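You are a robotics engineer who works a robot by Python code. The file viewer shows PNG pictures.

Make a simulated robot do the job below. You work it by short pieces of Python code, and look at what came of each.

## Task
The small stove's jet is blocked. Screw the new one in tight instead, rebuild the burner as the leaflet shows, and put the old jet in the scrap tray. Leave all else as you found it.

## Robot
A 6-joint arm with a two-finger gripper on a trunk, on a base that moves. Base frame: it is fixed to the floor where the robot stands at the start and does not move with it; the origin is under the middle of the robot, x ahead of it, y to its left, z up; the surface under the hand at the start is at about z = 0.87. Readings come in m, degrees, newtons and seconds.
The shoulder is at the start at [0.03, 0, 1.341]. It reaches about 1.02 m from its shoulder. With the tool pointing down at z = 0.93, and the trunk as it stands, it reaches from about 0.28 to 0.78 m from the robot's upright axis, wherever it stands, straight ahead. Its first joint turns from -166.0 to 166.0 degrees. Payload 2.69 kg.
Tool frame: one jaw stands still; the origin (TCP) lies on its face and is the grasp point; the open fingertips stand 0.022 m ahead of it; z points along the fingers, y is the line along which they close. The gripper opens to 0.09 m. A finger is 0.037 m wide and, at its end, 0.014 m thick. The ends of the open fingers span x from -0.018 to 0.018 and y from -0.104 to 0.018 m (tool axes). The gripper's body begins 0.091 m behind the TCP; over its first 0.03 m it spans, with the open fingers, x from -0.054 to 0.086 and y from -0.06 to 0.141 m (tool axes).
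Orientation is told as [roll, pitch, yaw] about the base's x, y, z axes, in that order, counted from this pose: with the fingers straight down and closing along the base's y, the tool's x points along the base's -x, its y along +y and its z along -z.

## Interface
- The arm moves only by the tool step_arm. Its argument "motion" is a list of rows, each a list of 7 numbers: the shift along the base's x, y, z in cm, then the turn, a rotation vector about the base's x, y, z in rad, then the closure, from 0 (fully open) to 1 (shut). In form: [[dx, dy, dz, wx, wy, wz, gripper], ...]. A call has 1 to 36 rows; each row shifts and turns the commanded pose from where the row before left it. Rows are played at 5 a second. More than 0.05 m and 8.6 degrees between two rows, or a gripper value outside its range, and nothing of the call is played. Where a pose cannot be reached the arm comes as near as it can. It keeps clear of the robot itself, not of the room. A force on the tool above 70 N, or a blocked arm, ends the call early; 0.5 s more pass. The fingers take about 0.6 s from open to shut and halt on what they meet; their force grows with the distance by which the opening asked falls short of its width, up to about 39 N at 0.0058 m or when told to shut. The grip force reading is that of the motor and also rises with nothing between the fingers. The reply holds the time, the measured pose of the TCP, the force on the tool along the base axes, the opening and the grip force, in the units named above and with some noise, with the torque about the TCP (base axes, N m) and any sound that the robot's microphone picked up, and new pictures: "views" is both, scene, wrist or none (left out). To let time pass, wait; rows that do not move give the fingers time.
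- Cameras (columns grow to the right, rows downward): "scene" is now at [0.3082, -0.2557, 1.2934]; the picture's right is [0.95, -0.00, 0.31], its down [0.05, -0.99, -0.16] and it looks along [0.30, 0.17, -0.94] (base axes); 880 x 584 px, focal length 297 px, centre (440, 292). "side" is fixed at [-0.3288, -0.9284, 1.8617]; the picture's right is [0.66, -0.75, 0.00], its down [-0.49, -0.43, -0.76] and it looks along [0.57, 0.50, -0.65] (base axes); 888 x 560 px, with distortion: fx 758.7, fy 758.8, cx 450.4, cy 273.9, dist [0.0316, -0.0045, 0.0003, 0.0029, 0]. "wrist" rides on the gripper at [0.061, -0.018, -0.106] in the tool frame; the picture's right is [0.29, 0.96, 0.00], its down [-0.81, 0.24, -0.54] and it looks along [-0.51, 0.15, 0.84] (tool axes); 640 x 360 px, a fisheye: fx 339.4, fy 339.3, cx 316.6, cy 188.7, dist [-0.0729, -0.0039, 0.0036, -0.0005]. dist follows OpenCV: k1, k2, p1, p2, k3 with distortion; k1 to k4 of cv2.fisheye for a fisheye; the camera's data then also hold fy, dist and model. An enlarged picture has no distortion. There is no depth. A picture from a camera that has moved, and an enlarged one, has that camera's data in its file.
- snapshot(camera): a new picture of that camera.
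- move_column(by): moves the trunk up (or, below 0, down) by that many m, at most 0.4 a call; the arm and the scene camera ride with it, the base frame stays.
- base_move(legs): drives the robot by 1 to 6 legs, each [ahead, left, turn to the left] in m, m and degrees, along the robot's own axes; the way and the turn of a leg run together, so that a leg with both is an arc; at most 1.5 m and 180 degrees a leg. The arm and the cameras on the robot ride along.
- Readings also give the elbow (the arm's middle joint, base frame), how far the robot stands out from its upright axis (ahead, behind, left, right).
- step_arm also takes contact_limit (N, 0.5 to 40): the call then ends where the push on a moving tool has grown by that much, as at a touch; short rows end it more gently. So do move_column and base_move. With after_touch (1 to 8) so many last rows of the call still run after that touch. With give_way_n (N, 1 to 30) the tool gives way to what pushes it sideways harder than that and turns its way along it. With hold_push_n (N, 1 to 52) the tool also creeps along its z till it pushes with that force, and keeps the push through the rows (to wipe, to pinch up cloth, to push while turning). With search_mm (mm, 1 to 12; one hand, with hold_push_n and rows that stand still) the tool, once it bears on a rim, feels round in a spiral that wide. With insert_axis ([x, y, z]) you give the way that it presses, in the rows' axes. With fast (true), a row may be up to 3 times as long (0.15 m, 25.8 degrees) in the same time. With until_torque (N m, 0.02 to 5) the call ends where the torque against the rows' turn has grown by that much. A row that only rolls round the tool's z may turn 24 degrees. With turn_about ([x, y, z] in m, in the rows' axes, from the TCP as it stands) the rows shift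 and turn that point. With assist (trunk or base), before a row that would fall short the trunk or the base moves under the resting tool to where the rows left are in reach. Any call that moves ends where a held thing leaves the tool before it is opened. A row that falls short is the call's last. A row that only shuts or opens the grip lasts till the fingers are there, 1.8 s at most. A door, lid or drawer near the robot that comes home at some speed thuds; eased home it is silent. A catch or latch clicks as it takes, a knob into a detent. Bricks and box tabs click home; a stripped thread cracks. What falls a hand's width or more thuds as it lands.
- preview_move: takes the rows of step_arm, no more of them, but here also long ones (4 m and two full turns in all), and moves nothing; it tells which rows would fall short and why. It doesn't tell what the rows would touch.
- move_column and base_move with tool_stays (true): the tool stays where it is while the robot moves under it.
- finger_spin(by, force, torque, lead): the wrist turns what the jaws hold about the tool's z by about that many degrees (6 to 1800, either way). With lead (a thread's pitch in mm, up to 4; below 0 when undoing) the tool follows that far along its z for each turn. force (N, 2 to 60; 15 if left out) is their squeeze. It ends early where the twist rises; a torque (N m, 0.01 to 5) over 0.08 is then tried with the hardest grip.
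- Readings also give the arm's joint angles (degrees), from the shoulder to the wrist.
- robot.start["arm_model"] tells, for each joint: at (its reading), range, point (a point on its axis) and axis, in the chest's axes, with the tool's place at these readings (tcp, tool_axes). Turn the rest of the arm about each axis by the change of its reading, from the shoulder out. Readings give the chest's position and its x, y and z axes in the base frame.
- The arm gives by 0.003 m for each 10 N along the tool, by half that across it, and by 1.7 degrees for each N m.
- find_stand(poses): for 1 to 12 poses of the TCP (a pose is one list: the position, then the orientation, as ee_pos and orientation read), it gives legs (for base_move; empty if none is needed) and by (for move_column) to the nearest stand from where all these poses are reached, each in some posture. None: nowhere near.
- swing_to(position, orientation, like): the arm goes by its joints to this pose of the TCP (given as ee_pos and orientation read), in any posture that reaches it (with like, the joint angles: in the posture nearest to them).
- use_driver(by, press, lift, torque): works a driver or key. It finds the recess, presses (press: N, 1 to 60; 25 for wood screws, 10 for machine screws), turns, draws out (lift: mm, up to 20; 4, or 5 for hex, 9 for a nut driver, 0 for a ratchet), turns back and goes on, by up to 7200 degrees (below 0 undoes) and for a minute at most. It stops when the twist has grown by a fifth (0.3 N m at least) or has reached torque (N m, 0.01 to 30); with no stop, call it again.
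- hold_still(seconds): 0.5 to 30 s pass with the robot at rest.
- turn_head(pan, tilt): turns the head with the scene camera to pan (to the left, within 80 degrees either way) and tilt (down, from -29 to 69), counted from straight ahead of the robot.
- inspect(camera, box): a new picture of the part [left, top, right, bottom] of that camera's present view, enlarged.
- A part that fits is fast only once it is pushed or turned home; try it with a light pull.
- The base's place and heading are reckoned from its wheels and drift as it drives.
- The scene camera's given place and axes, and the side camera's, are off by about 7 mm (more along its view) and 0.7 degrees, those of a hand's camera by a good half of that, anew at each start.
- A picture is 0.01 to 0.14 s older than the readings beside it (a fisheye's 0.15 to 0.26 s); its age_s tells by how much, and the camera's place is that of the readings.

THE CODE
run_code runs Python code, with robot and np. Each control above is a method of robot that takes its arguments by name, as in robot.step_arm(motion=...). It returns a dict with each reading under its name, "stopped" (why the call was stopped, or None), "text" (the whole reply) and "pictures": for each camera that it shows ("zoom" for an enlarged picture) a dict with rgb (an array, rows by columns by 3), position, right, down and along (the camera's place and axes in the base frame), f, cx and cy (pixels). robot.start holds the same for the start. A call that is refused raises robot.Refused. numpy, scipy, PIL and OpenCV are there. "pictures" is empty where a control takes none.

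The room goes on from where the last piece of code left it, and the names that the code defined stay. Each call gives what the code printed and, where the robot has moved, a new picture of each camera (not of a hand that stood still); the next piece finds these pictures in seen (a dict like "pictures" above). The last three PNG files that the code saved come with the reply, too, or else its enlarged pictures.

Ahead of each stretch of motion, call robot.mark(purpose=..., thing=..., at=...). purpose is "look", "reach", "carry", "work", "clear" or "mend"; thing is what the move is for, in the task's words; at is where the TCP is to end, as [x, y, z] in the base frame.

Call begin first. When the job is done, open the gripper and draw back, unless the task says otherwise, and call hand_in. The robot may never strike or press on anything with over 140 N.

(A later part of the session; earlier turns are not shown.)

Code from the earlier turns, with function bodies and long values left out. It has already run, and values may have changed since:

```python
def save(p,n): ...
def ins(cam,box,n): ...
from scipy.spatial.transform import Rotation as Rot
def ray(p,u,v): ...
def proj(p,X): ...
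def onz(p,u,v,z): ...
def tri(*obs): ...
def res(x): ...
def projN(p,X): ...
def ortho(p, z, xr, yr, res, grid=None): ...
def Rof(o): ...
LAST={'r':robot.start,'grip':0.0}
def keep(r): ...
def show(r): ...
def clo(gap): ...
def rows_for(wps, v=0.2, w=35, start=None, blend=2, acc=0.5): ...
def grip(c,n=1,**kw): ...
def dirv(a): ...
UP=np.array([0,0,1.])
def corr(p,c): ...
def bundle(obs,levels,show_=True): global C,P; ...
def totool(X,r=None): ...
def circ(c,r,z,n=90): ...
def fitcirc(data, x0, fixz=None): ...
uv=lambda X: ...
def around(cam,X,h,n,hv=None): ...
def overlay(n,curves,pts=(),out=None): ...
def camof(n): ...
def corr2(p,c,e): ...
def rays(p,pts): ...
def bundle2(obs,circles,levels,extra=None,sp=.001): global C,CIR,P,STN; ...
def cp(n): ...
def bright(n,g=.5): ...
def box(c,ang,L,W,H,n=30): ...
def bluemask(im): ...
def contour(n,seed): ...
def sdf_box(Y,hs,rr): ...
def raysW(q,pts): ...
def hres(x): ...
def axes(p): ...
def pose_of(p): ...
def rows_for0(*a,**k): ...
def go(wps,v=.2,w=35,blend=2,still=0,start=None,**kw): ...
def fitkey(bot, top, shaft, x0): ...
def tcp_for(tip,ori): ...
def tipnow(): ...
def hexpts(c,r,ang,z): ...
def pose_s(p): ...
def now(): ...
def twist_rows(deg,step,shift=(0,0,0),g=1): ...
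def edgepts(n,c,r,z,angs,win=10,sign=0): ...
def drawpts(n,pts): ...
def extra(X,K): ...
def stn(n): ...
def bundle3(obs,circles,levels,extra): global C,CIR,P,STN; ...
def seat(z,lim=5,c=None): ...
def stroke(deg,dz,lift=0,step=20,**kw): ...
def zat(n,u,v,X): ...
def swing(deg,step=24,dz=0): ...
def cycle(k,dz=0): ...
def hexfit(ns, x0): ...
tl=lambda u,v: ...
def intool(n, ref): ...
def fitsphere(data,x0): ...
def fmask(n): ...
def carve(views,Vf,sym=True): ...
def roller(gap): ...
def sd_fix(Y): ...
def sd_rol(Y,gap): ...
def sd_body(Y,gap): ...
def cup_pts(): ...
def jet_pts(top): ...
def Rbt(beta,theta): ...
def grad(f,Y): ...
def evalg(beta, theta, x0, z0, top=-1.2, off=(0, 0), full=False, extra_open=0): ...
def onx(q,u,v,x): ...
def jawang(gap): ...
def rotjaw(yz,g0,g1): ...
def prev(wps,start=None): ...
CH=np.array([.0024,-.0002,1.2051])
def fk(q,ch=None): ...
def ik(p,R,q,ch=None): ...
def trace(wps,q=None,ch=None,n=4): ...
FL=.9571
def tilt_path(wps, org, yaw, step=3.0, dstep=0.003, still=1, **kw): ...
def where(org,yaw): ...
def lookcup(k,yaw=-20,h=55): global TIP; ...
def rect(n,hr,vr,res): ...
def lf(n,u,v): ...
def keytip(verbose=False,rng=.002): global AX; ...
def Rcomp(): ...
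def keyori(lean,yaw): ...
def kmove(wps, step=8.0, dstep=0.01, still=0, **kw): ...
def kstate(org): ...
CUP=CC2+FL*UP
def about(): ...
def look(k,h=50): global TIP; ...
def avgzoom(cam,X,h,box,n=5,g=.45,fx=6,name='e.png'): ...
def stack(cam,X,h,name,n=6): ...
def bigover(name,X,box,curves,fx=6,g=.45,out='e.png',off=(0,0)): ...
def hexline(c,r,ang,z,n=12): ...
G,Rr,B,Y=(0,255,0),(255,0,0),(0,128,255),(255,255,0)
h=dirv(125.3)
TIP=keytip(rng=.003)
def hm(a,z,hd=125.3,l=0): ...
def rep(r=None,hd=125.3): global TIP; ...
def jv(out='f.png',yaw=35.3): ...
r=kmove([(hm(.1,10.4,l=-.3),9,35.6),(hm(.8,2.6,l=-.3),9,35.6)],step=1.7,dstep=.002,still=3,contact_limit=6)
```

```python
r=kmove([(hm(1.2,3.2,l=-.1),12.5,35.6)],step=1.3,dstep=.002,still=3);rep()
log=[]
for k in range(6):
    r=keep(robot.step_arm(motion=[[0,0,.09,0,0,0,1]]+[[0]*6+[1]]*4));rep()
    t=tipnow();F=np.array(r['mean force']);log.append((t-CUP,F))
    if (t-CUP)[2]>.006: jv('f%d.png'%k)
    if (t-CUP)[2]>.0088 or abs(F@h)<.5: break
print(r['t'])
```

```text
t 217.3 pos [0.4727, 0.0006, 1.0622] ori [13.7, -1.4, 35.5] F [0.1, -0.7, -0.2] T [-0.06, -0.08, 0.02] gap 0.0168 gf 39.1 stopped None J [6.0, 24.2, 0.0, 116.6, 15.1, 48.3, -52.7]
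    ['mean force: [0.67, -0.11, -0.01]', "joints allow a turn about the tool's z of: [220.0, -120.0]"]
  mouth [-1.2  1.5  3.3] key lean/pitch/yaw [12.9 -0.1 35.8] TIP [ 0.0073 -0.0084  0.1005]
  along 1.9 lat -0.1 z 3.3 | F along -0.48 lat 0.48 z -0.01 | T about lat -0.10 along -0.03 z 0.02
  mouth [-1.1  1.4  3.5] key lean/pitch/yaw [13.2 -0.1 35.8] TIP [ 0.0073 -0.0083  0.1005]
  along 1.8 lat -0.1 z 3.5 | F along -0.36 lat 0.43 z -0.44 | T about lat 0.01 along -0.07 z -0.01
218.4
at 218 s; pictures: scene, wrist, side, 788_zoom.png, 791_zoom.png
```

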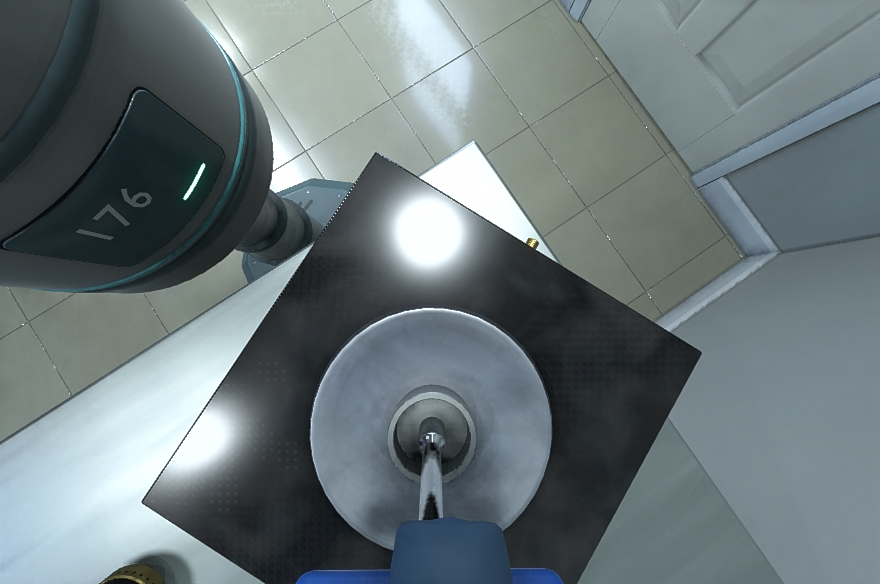

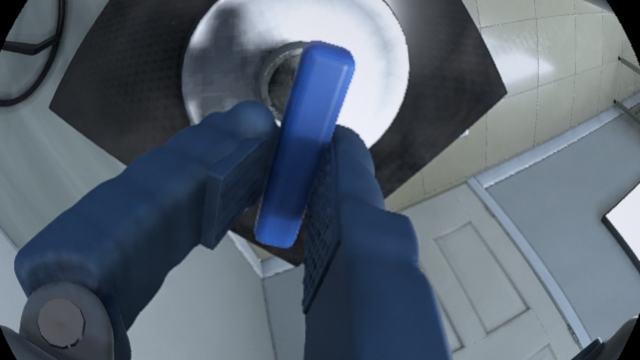

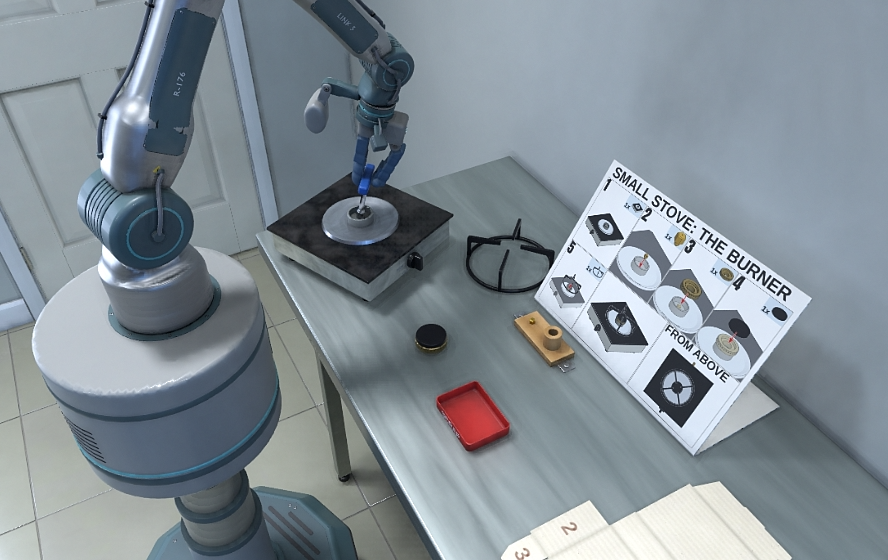

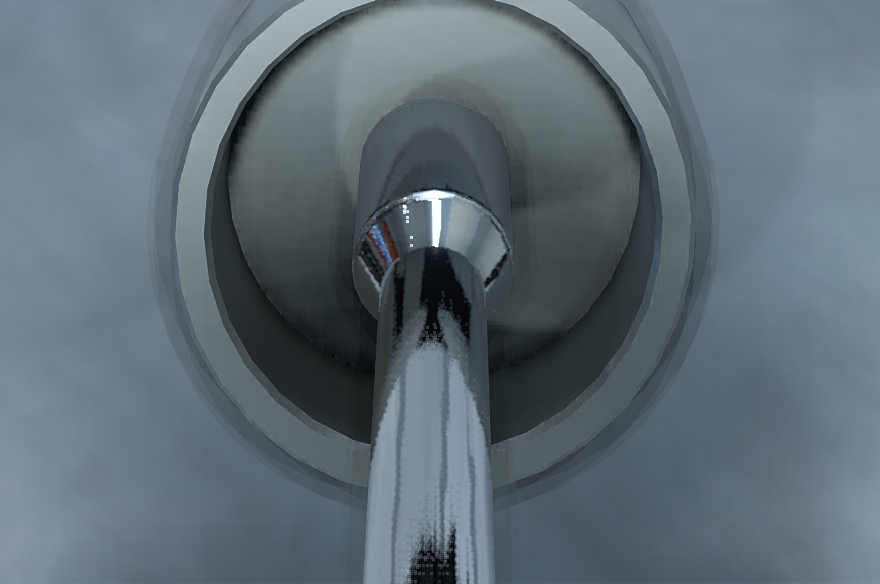

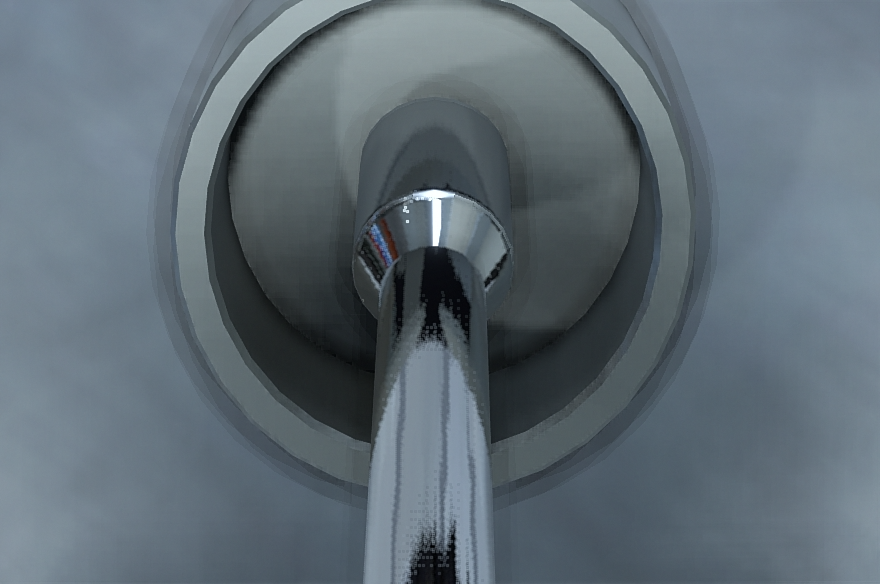

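```python
def rep(r=None,hd=125.3):
    global TIP
    TIP=keytip(rng=.002);p,o=now();rv=Rof(o)@TIP;t=p+rv;e=(Rot.from_euler('xyz',o,degrees=True)*Rcomp().inv()).as_euler('xyz',degrees=True);dd=(t-CUP)*1000
    r=r or LAST['r'];F=np.array(r.get('mean force',r['wrist_force']));T=np.array(r['wrist_torque']);M=T-np.cross(rv,F+[0,0,.65])
    print('t %.1f along %.1f lat %.1f z %.1f lean %.1f pitch %.1f yaw %.1f TIP %.1f %.1f| F along %.2f lat %.2f z %.2f | T lat %.2f along %.2f z %.2f | couple %.2f'%(r['t'],dd@dirv(hd),dd@dirv(hd-90),dd[2],*e,TIP[0]*1000,TIP[1]*1000,F@dirv(hd),F@dirv(hd-90),F[2],T@dirv(hd-90),T@dirv(hd),T[2],M@dirv(hd-90)))
    return t,F
r=kmove([(hm(2.9,3.1,l=0),15.5,35.8)],step=1.3,dstep=.002,still=3);rep()
for k in range(7):
    r=keep(robot.step_arm(motion=[[0,0,.09,0,0,0,1]]+[[0]*6+[1]]*4));t,F=rep()
    if (t-CUP)[2]>.006: jv('f%d.png'%k)
    if (t-CUP)[2]>.0085 or (t-CUP)@h>.0035 or F[2]<-6: break
```

```text
t 219.5 pos [0.4738, -0.0033, 1.0594] ori [15.9, -1.4, 35.0] F [-0.3, -2.1, 0.8] T [-0.18, 0.01, 0.04] gap 0.0168 gf 39.5 stopped None J [7.1, 25.3, 0.0, 115.3, 16.5, 50.2, -54.1]
    ['mean force: [-0.25, -1.11, 0.13]', "joints allow a turn about the tool's z of: [220.0, -110.0]"]
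t 219.5 along 2.0 lat -0.1 z 3.6 lean 15.0 pitch -0.1 yaw 35.4 TIP 7.3 -8.3| F along -0.76 lat -0.85 z 0.13 | T lat -0.14 along 0.11 z 0.04 | couple -0.08
t 220.6 along 2.0 lat -0.1 z 3.6 lean 15.1 pitch 0.1 yaw 35.4 TIP 7.3 -8.3| F along -1.15 lat -1.12 z -2.12 | T lat -0.22 along 0.10 z 0.03 | couple -0.08
t 221.7 along 2.0 lat -0.0 z 4.5 lean 15.2 pitch -0.0 yaw 35.4 TIP 7.3 -8.3| F along -0.81 lat -0.14 z -3.53 | T lat -0.21 along -0.01 z 0.01 | couple -0.07
t 222.8 along 1.7 lat -0.1 z 6.2 lean 15.0 pitch -0.2 yaw 35.3 TIP 7.2 -9.0| F along -0.17 lat 0.11 z -1.72 | T lat -0.11 along -0.03 z 0.01 | couple -0.07
t 223.9 along 1.7 lat -0.0 z 6.1 lean 15.0 pitch -0.2 yaw 35.3 TIP 7.2 -9.0| F along -0.13 lat 0.31 z -0.20 | T lat -0.09 along 0.01 z 0.01 | couple -0.08
t 225.0 along 1.8 lat -0.0 z 6.2 lean 14.9 pitch -0.3 yaw 35.3 TIP 7.1 -8.9| F along -0.20 lat 0.30 z -2.36 | T lat -0.12 along -0.07 z 0.01 | couple -0.07
t 226.1 along 1.4 lat -0.1 z 8.5 lean 14.8 pitch -0.3 yaw 35.3 TIP 7.0 -8.9| F along -1.26 lat 0.50 z -1.58 | T lat -0.16 along -0.06 z 0.03 | couple -0.02
at 226 s; pictures: scene, wrist, side, f4.png, d4.png, f5.png
```

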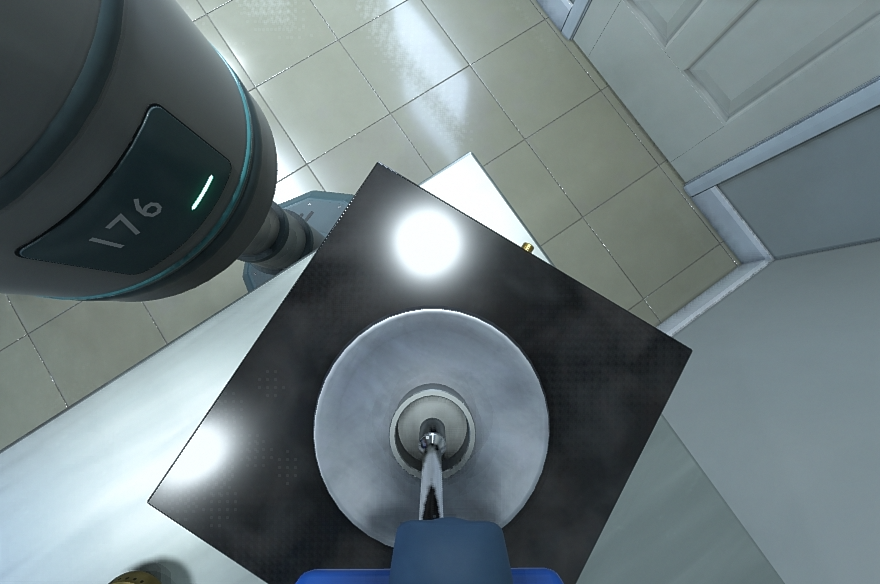

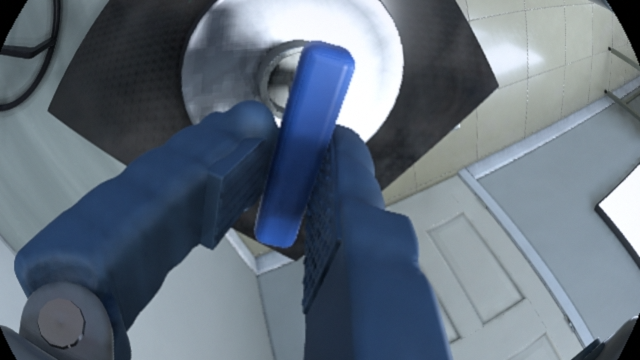

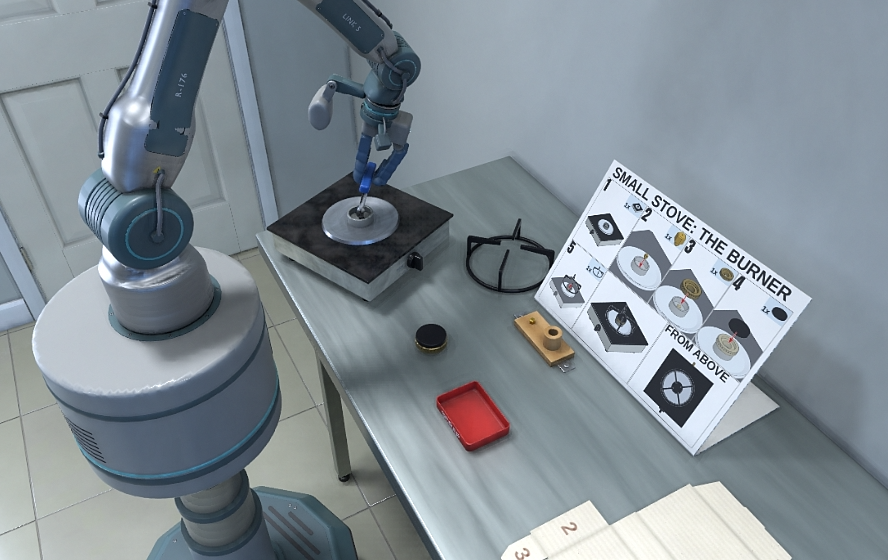

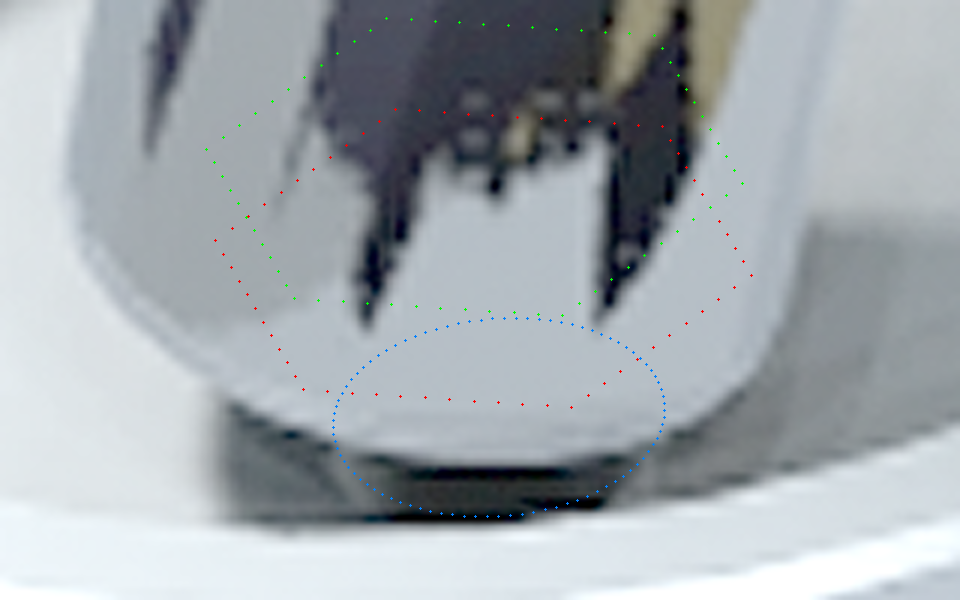

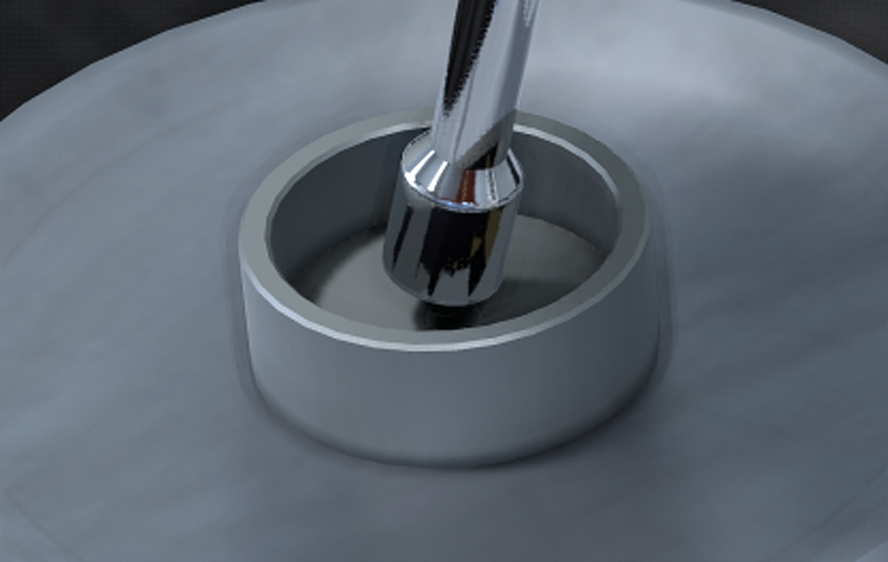

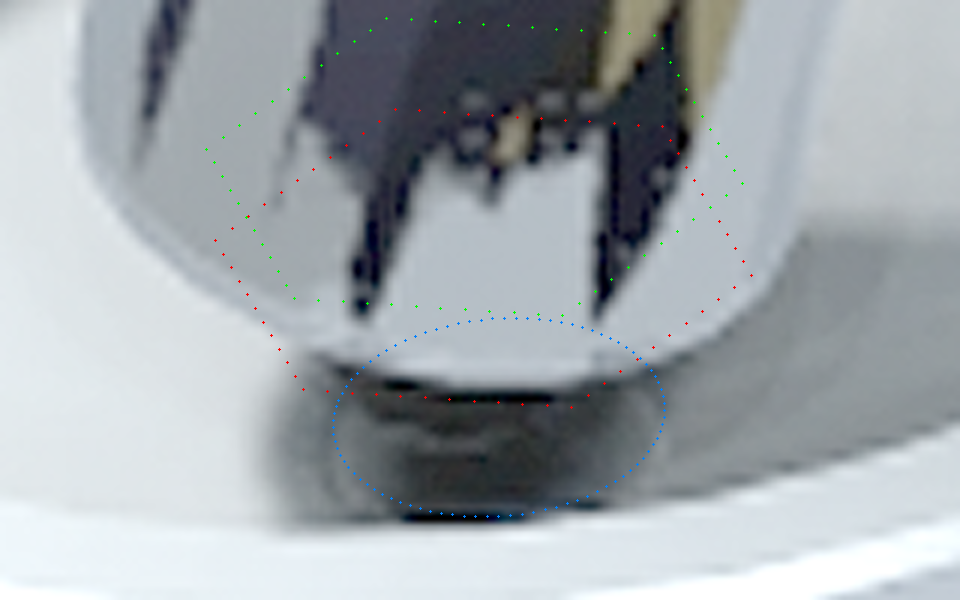

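```python
r=kmove([(hm(.6,7.5,l=0),12,35.4),(hm(1.3,2.9,l=0),12,35.4),(hm(1.7,3.0,l=0),15,35.4)],step=1.6,dstep=.0016,still=2);rep()
r=keep(robot.step_arm(motion=[[0,0,.1,0,0,0,1]]*3+[[0]*6+[1]]*4));t,F=rep();jv('f0.png')
```

```text
t 228.0 pos [0.4747, -0.0032, 1.0599] ori [16.2, -0.9, 35.6] F [-0.6, -2.8, 1.6] T [-0.26, 0.04, 0.02] gap 0.0168 gf 38.8 stopped None J [7.0, 25.6, 0.0, 114.8, 16.2, 51.0, -54.2]
    ['mean force: [-0.53, -2.29, 2.79]', "joints allow a turn about the tool's z of: [220.0, -110.0]"]
t 228.0 along 2.1 lat 0.0 z 3.5 lean 15.0 pitch 0.1 yaw 35.9 TIP 7.1 -8.9| F along -1.56 lat -1.76 z 2.79 | T lat -0.19 along 0.18 z 0.02 | couple -0.10
t 229.5 along 1.9 lat 0.0 z 5.4 lean 14.7 pitch 0.2 yaw 35.8 TIP 7.1 -9.0| F along -1.57 lat -2.19 z -3.13 | T lat -0.30 along 0.25 z 0.06 | couple -0.10
at 230 s; pictures: scene, wrist, side, d4.png, f0.png
```

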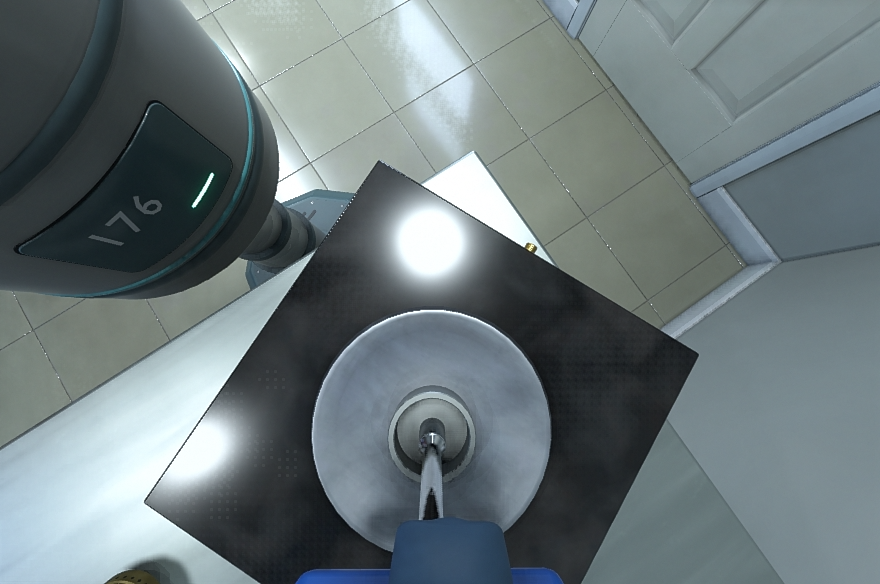

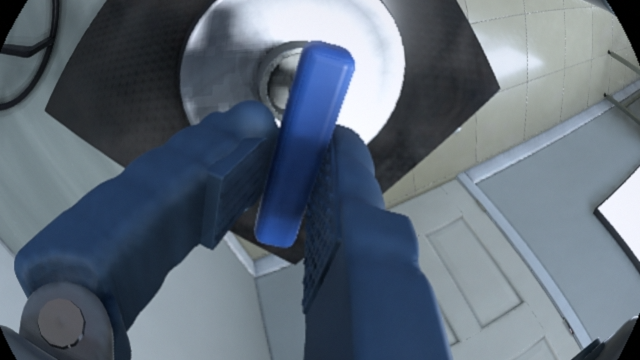

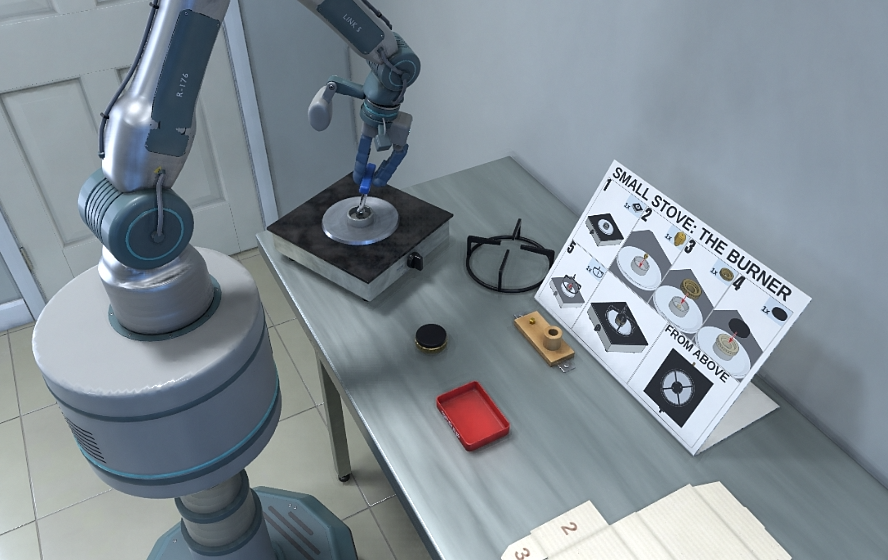

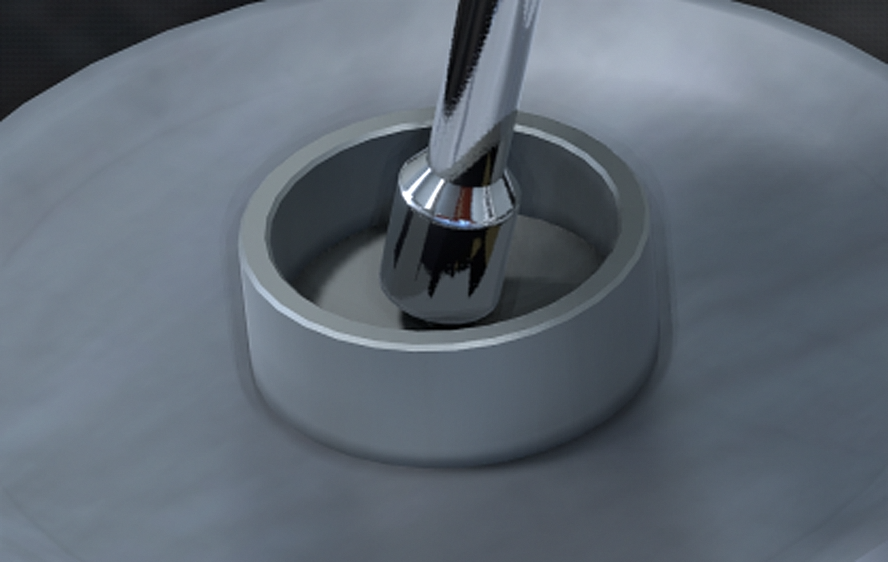

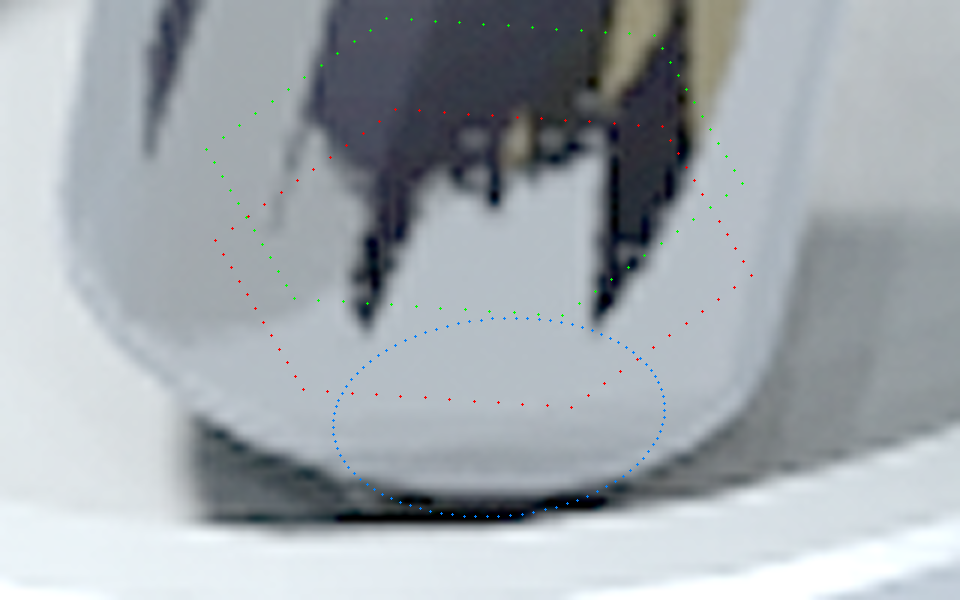

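```python
r=kmove([(hm(2.1,5.6,l=-.7),22,35.8)],step=1.5,dstep=.0016,still=3);t,F=rep()
for k in range(4):
    if (t-CUP)[2]>.0082 or (t-CUP)@h>.0042 or F[2]<-11: break
    r=keep(robot.step_arm(motion=[[0,0,.12,0,0,0,1]]+[[0]*6+[1]]*4));t,F=rep()
jv('f0.png')
```

```text
t 231.2 pos [0.481, -0.0124, 1.0594] ori [23.4, -1.3, 35.2] F [-0.2, 0.9, 2.0] T [-0.02, -0.1, -0.01] gap 0.0168 gf 39.3 stopped None J [10.5, 29.4, 0.0, 110.2, 20.2, 58.3, -59.3]
    ['mean force: [0.77, 0.54, 1.64]', "joints allow a turn about the tool's z of: [230.0, -110.0]"]
t 231.2 along 2.6 lat -0.0 z 6.1 lean 22.3 pitch -0.1 yaw 35.5 TIP 7.2 -8.8| F along -0.00 lat 0.94 z 1.64 | T lat -0.07 along -0.07 z -0.01 | couple -0.15
t 232.3 along 2.4 lat -0.0 z 6.1 lean 22.1 pitch -0.1 yaw 35.5 TIP 7.2 -8.8| F along 0.39 lat 0.87 z -1.96 | T lat -0.21 along -0.09 z 0.00 | couple -0.20
t 233.5 along 2.4 lat -0.0 z 6.6 lean 22.0 pitch -0.1 yaw 35.6 TIP 7.2 -8.8| F along 0.22 lat 0.94 z -5.14 | T lat -0.28 along -0.07 z -0.05 | couple -0.16
t 234.6 along 2.4 lat -0.4 z 9.4 lean 22.2 pitch -0.1 yaw 35.5 TIP 7.1 -9.2| F along -0.23 lat 0.44 z -4.84 | T lat 0.01 along -0.03 z -0.02 | couple 0.17
at 235 s; pictures: scene, wrist, side, d4.png, f0.png
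```

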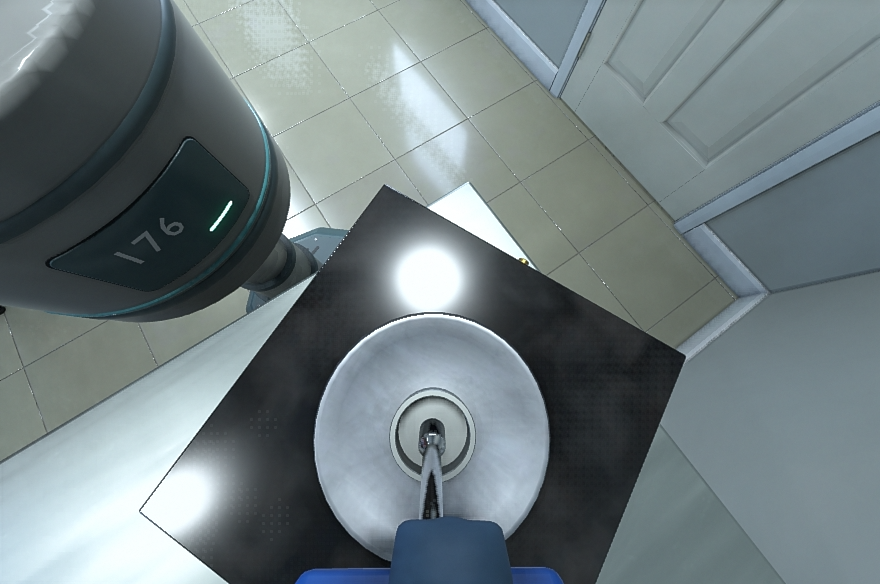

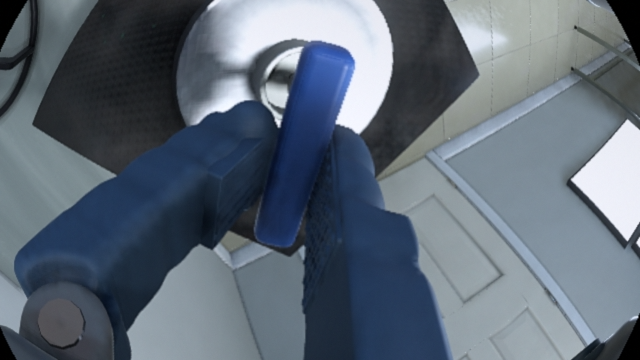

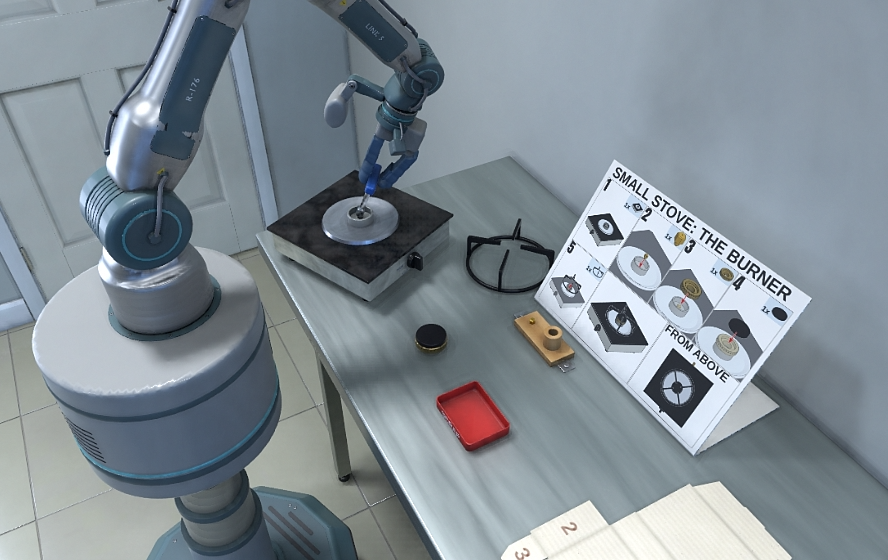

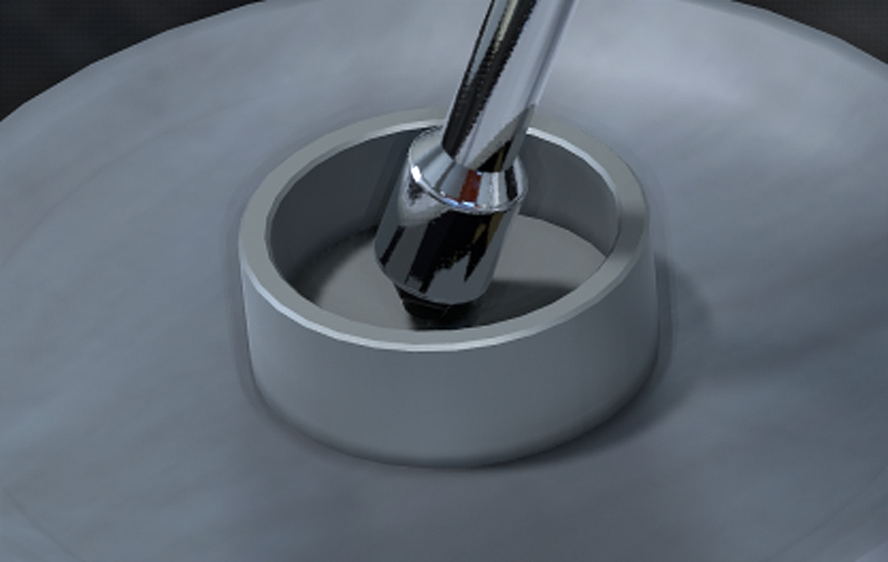

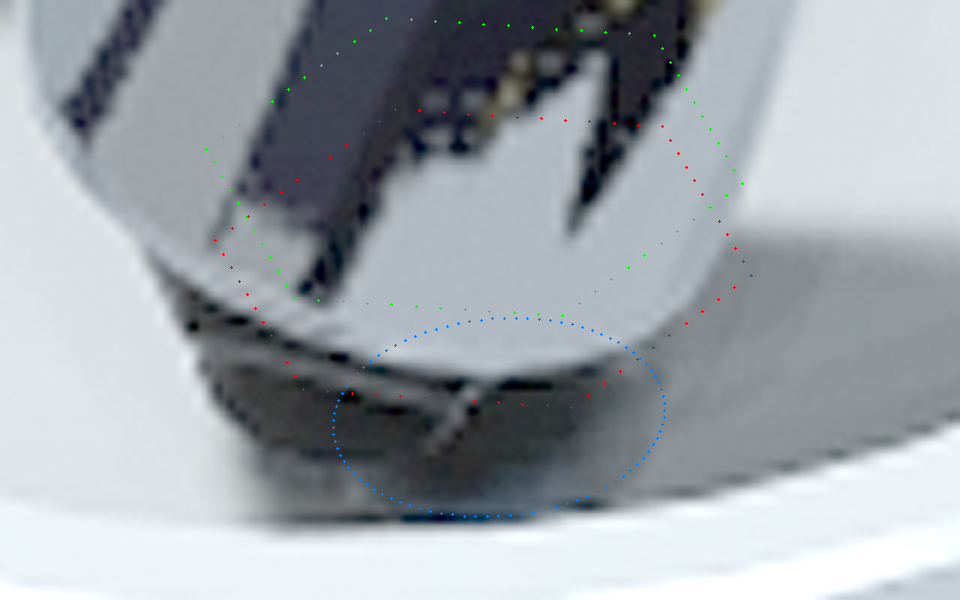

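```python
stack('scene',CUP+.001*UP+h*.003,9,'s4');bigover('s4',CUP+.001*UP+h*.003,(250,200),[(circ(CUP,.0035,FL),B)],fx=2,out='g.png')
robot.mark(purpose="carry",thing="old jet",at=list(map(float,tcp_for(hm(9,5),[26,-1.3,35]))))
r=kmove([(hm(5.5,6.8,l=-.3),23,35.5),(hm(9.5,5.2,l=0),25,35.5)],step=1.5,dstep=.0014,still=3,contact_limit=3);t,F=rep()
jv('f0.png')
```

```text
t 236.9 pos [0.4802, -0.0105, 1.0575] ori [26.4, -0.9, 35.1] F [-0.1, -0.1, -1.7] T [0.01, 0.03, 0.01] gap 0.0167 gf 38.5 stopped None J [11.0, 30.9, 0.0, 108.8, 21.4, 60.8, -60.4]
    ['mean force: [0.04, -0.28, -1.02]', "joints allow a turn about the tool's z of: [230.0, -110.0]"]
t 236.9 along 9.0 lat 0.6 z 4.9 lean 25.1 pitch 0.1 yaw 35.6 TIP 7.1 -8.9| F along -0.25 lat -0.13 z -1.02 | T lat 0.03 along 0.02 z 0.01 | couple 0.06
at 237 s; pictures: scene, wrist, side, g.png, d4.png, f0.png
```

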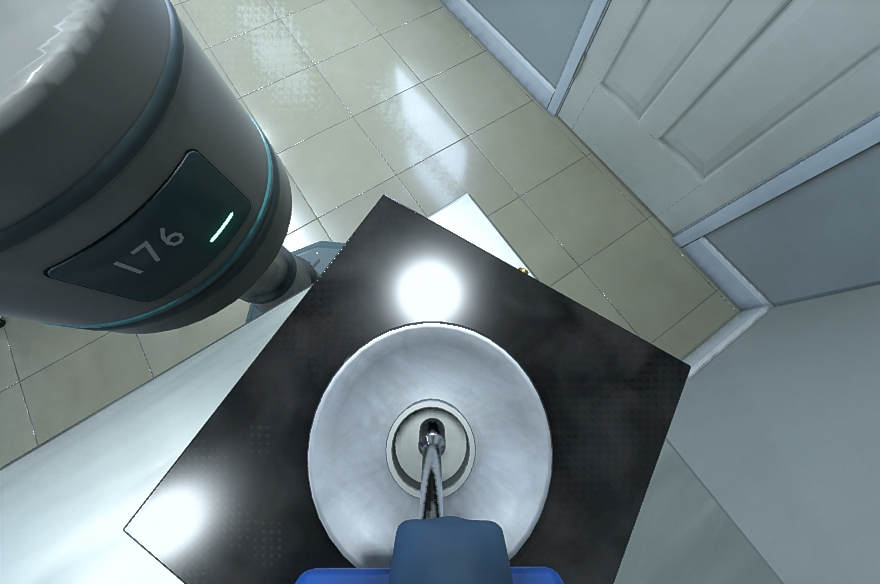

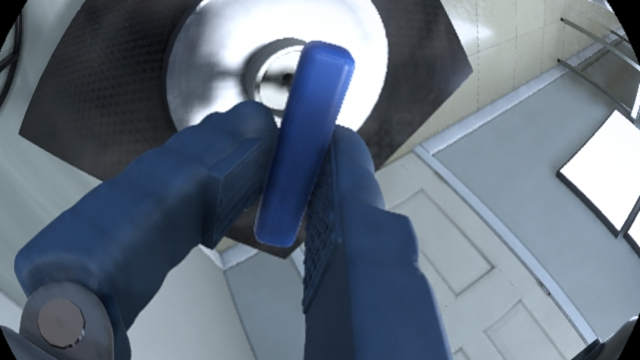

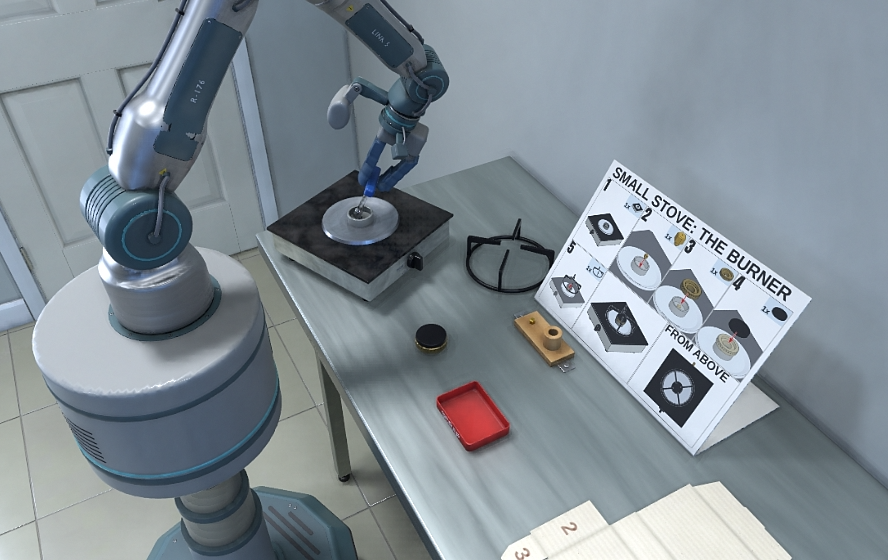

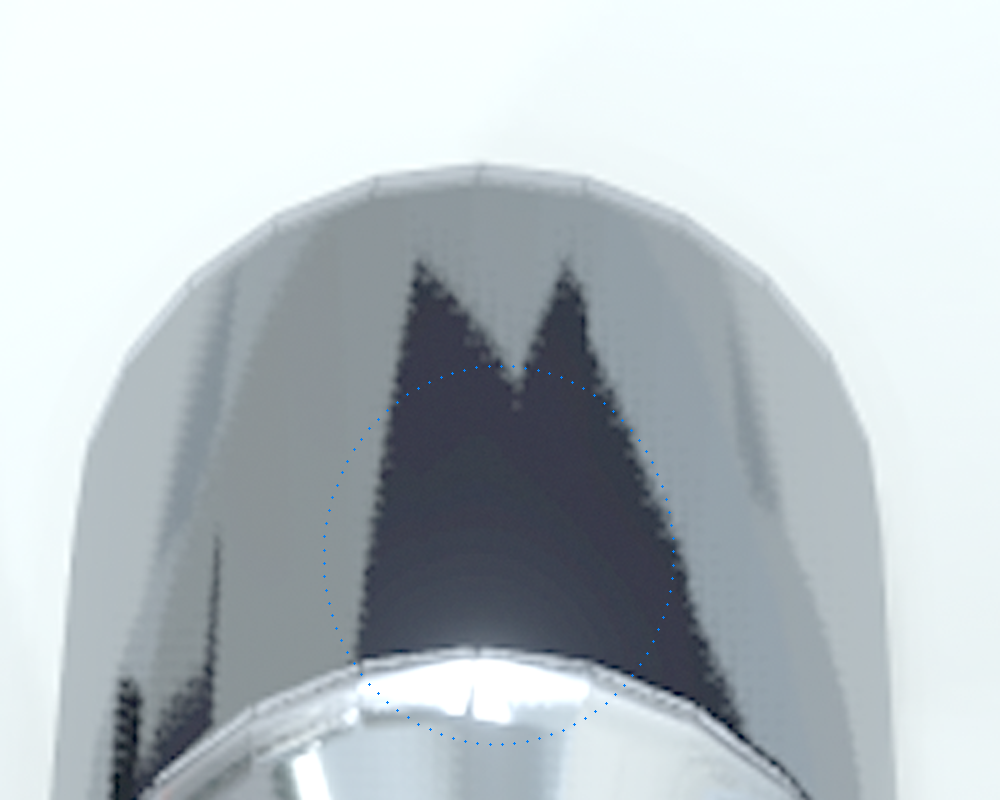

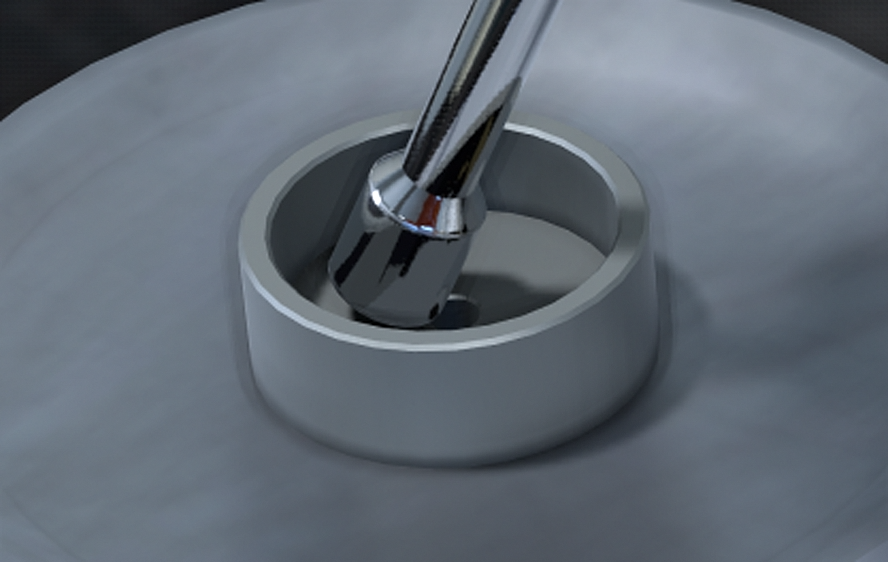

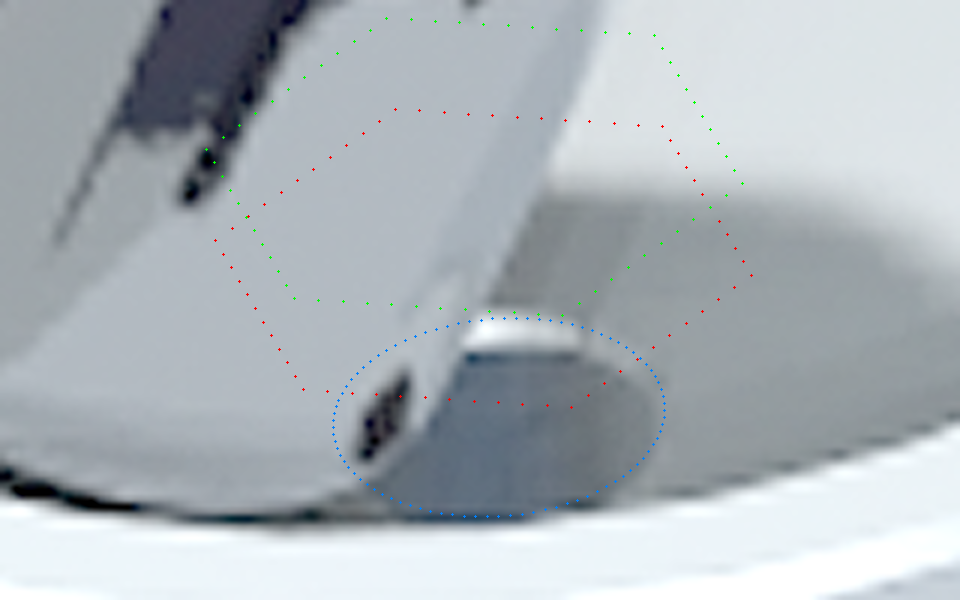

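```python
def kpose(t,lean,yaw):
    R=keyori(lean,yaw);o=R.as_euler('xyz',degrees=True);return np.array(t)-Rof(o)@TIP,o
def krows(wps,step=8.,dstep=.01):
    p,o=now();t=p+Rof(o)@TIP;R=Rot.from_euler('xyz',o,degrees=True);piv=(Rof(o)@(TIP+[.0003,-.0008,0])).tolist();rows=[]
    for t2,lean,yaw in wps:
        R2=keyori(lean,yaw);w=(R2*R.inv()).as_rotvec();t2=np.array(t2,float)
        n=int(max(1,np.ceil(np.degrees(np.linalg.norm(w))/step),np.ceil(np.linalg.norm(t2-t)/dstep)))
        rows+=[[*((t2-t)*100/n),*(w/n),1]]*n;t,R=t2,R2
    return rows,piv
def kprev(wps): return prev([kpose(*w) for w in wps])
TRAY=np.array([.278,-.44,.871])
for hd in (70,85,94):
    y=hd-90
    W=[(hm(11.5,5.4,(125+hd)/2+8),32,(35+y)/2+8),(hm(14.7,6.7,hd),45,y),(hm(16,8,hd),60,y),(hm(18.3,10.5,hd),72,y),(hm(18.3,17.5,hd),78.5,y),(hm(18,35,hd),85,y),(hm(18,70,hd),93,y)]
    print(hd);kprev(W)
```

```text
70
every row is in reach
85
every row is in reach
94
every row is in reach
at 237 s; pictures: scene, wrist, side
```

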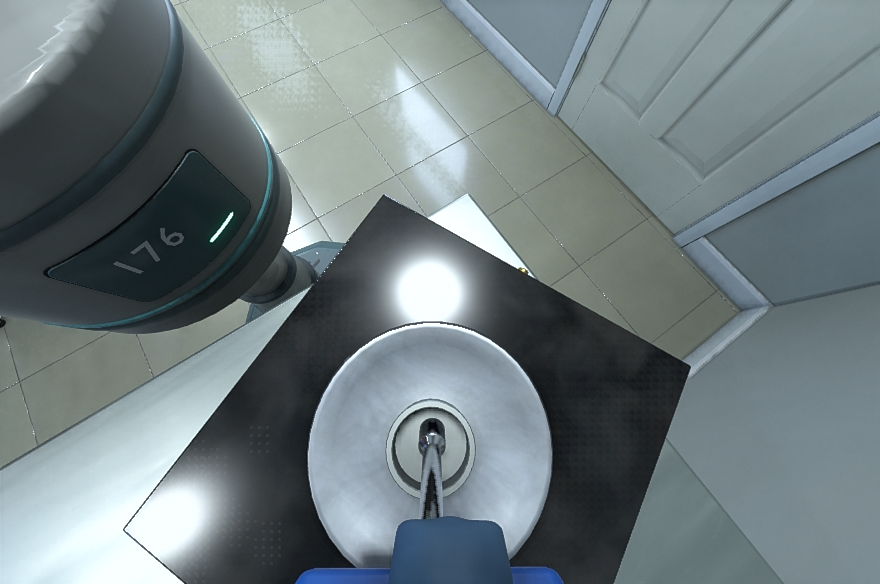

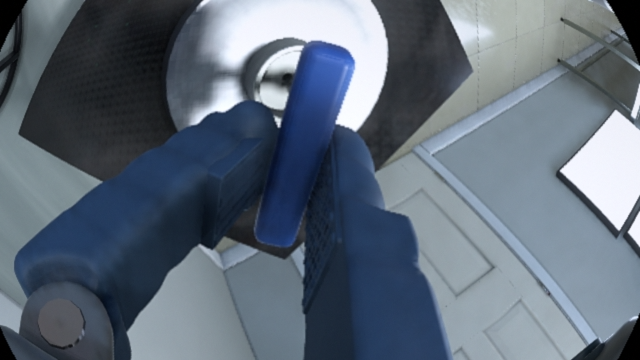

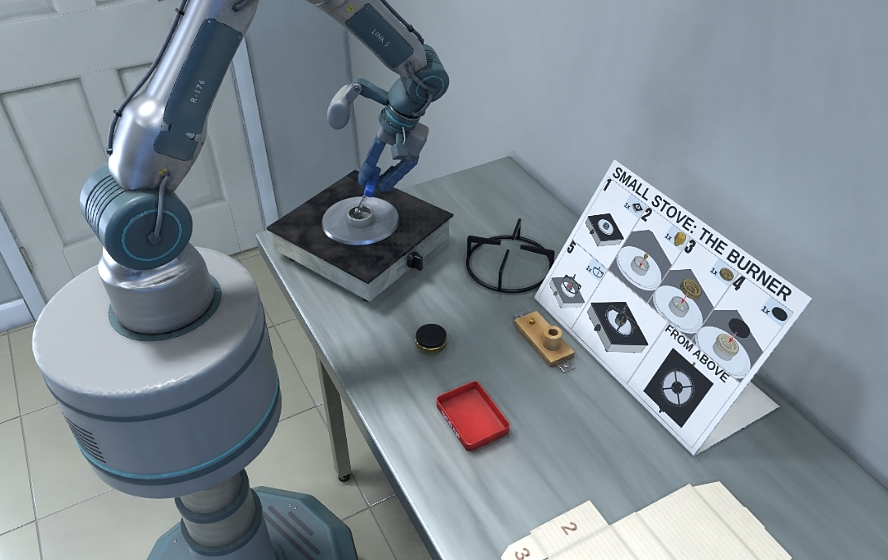

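```python
print(CH,LAST['r']['chest position'])
for hd in (70,85):
    y=hd-90
    W=[(hm(14.7,6.7,hd),45,y),(hm(18.3,10.5,hd),72,y),(hm(18.3,17.5,hd),78.5,y),(hm(18,35,hd),85,y),(hm(18,75,hd),95,y)]
    W2=[(np.array([.50,-.05,1.05]),97,y-20),(np.array([.48,-.18,1.04]),97,-65),(np.array([.40,-.33,1.02]),97,-85),(np.array([.30,-.44,.98]),92,-100),(np.array([.29,-.44,.93]),80,-100),(np.array([.29,-.44,.885]),58,-100)]
    print(hd);trace([kpose(*w) for w in W+W2]);kprev(W+W2)
```

```text
[ 0.0024 -0.0002  1.2051] [0.0046, -0.0011, 1.2044]
70
[ 46.  -1. -21.] q [ 30.  30. 129.  64.  53. -64.] err0.000 elbow [ 0.23 -0.12  1.54] wrist [ 0.384 -0.202  1.205]
[ 73.  -0. -21.] q [ 41.  50. 122.  68.  76. -82.] err0.000 elbow [ 0.28 -0.22  1.44] wrist [ 0.356 -0.277  1.074]
[ 80.  -0. -21.] q [ 42.  54. 119.  68.  82. -84.] err0.000 elbow [ 0.29 -0.23  1.41] wrist [ 0.353 -0.287  1.044]
[ 86.  -0. -21.] q [ 43.  57. 118.  68.  88. -85.] err0.000 elbow [ 0.3  -0.24  1.39] wrist [ 0.351 -0.292  1.023]
[ 96.   0. -21.] q [ 43.  60. 116.  69.  98. -86.] err0.000 elbow [ 0.3  -0.25  1.38] wrist [ 0.351 -0.293  1.004]
[ 98.   0. -41.] q [ 51.  58. 122.  80.  98. -91.] err0.000 elbow [ 0.26 -0.28  1.39] wrist [ 0.284 -0.308  1.011]
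[ 98.   0. -66.] q [ 66.  60. 129.  89.  98. -98.] err0.000 elbow [ 0.18 -0.34  1.38] wrist [ 0.175 -0.322  1.001]
[ 98.   0. -86.] q [ 85.  63. 126.  90.  98. -98.] err0.000 elbow [ 0.07 -0.37  1.36] wrist [ 0.065 -0.359  0.981]
[  93.    0. -101.] q [100.  64. 121.  91.  93. -95.] err0.000 elbow [-0.03 -0.37  1.35] wrist [-0.033 -0.381  0.97 ]
[  81.   -0. -101.] q [100.  61. 122.  92.  81. -94.] err0.000 elbow [-0.04 -0.37  1.37] wrist [-0.038 -0.382  0.991]
[  59.   -1. -101.] q [ 93.  50. 127.  96.  59. -87.] err0.000 elbow [ 0.01 -0.33  1.44] wrist [ 0.008 -0.39   1.066]
every row is in reach
85
[46. -1. -6.] q [ 28.  34. 119.  51.  60. -62.] err0.000 elbow [ 0.26 -0.12  1.52] wrist [ 0.441 -0.215  1.205]
[73. -0. -6.] q [ 36.  53. 109.  57.  83. -75.] err0.000 elbow [ 0.31 -0.2   1.42] wrist [ 0.434 -0.294  1.074]
[80. -0. -6.] q [ 37.  57. 106.  57.  88. -76.] err0.000 elbow [ 0.32 -0.22  1.39] wrist [ 0.433 -0.304  1.044]
[86. -0. -6.] q [ 38.  60. 104.  58.  94. -77.] err0.000 elbow [ 0.32 -0.23  1.37] wrist [ 0.432 -0.31   1.023]
[96.  0. -6.] q [ 38.  63. 103.  60. 104. -77.] err0.000 elbow [ 0.33 -0.23  1.36] wrist [ 0.432 -0.311  1.004]
[ 98.   0. -26.] q [ 47.  61. 108.  71. 102. -79.] err0.000 elbow [ 0.28 -0.27  1.37] wrist [ 0.358 -0.355  1.011]
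[ 98.   0. -66.] q [ 66.  60. 129.  89.  98. -98.] err0.000 elbow [ 0.18 -0.34  1.38] wrist [ 0.175 -0.322  1.001]
[ 98.   0. -86.] q [ 85.  63. 126.  90.  98. -98.] err0.000 elbow [ 0.07 -0.37  1.36] wrist [ 0.065 -0.359  0.981]
[  93.    0. -101.] q [100.  64. 121.  91.  93. -95.] err0.000 elbow [-0.03 -0.37  1.35] wrist [-0.033 -0.381  0.97 ]
[  81.   -0. -101.] q [100.  61. 122.  92.  81. -94.] err0.000 elbow [-0.04 -0.37  1.37] wrist [-0.038 -0.382  0.991]
[  59.   -1. -101.] q [ 93.  50. 127.  96.  59. -87.] err0.000 elbow [ 0.01 -0.33  1.44] wrist [ 0.008 -0.39   1.066]
every row is in reach
at 237 s; pictures: scene, wrist, side
```

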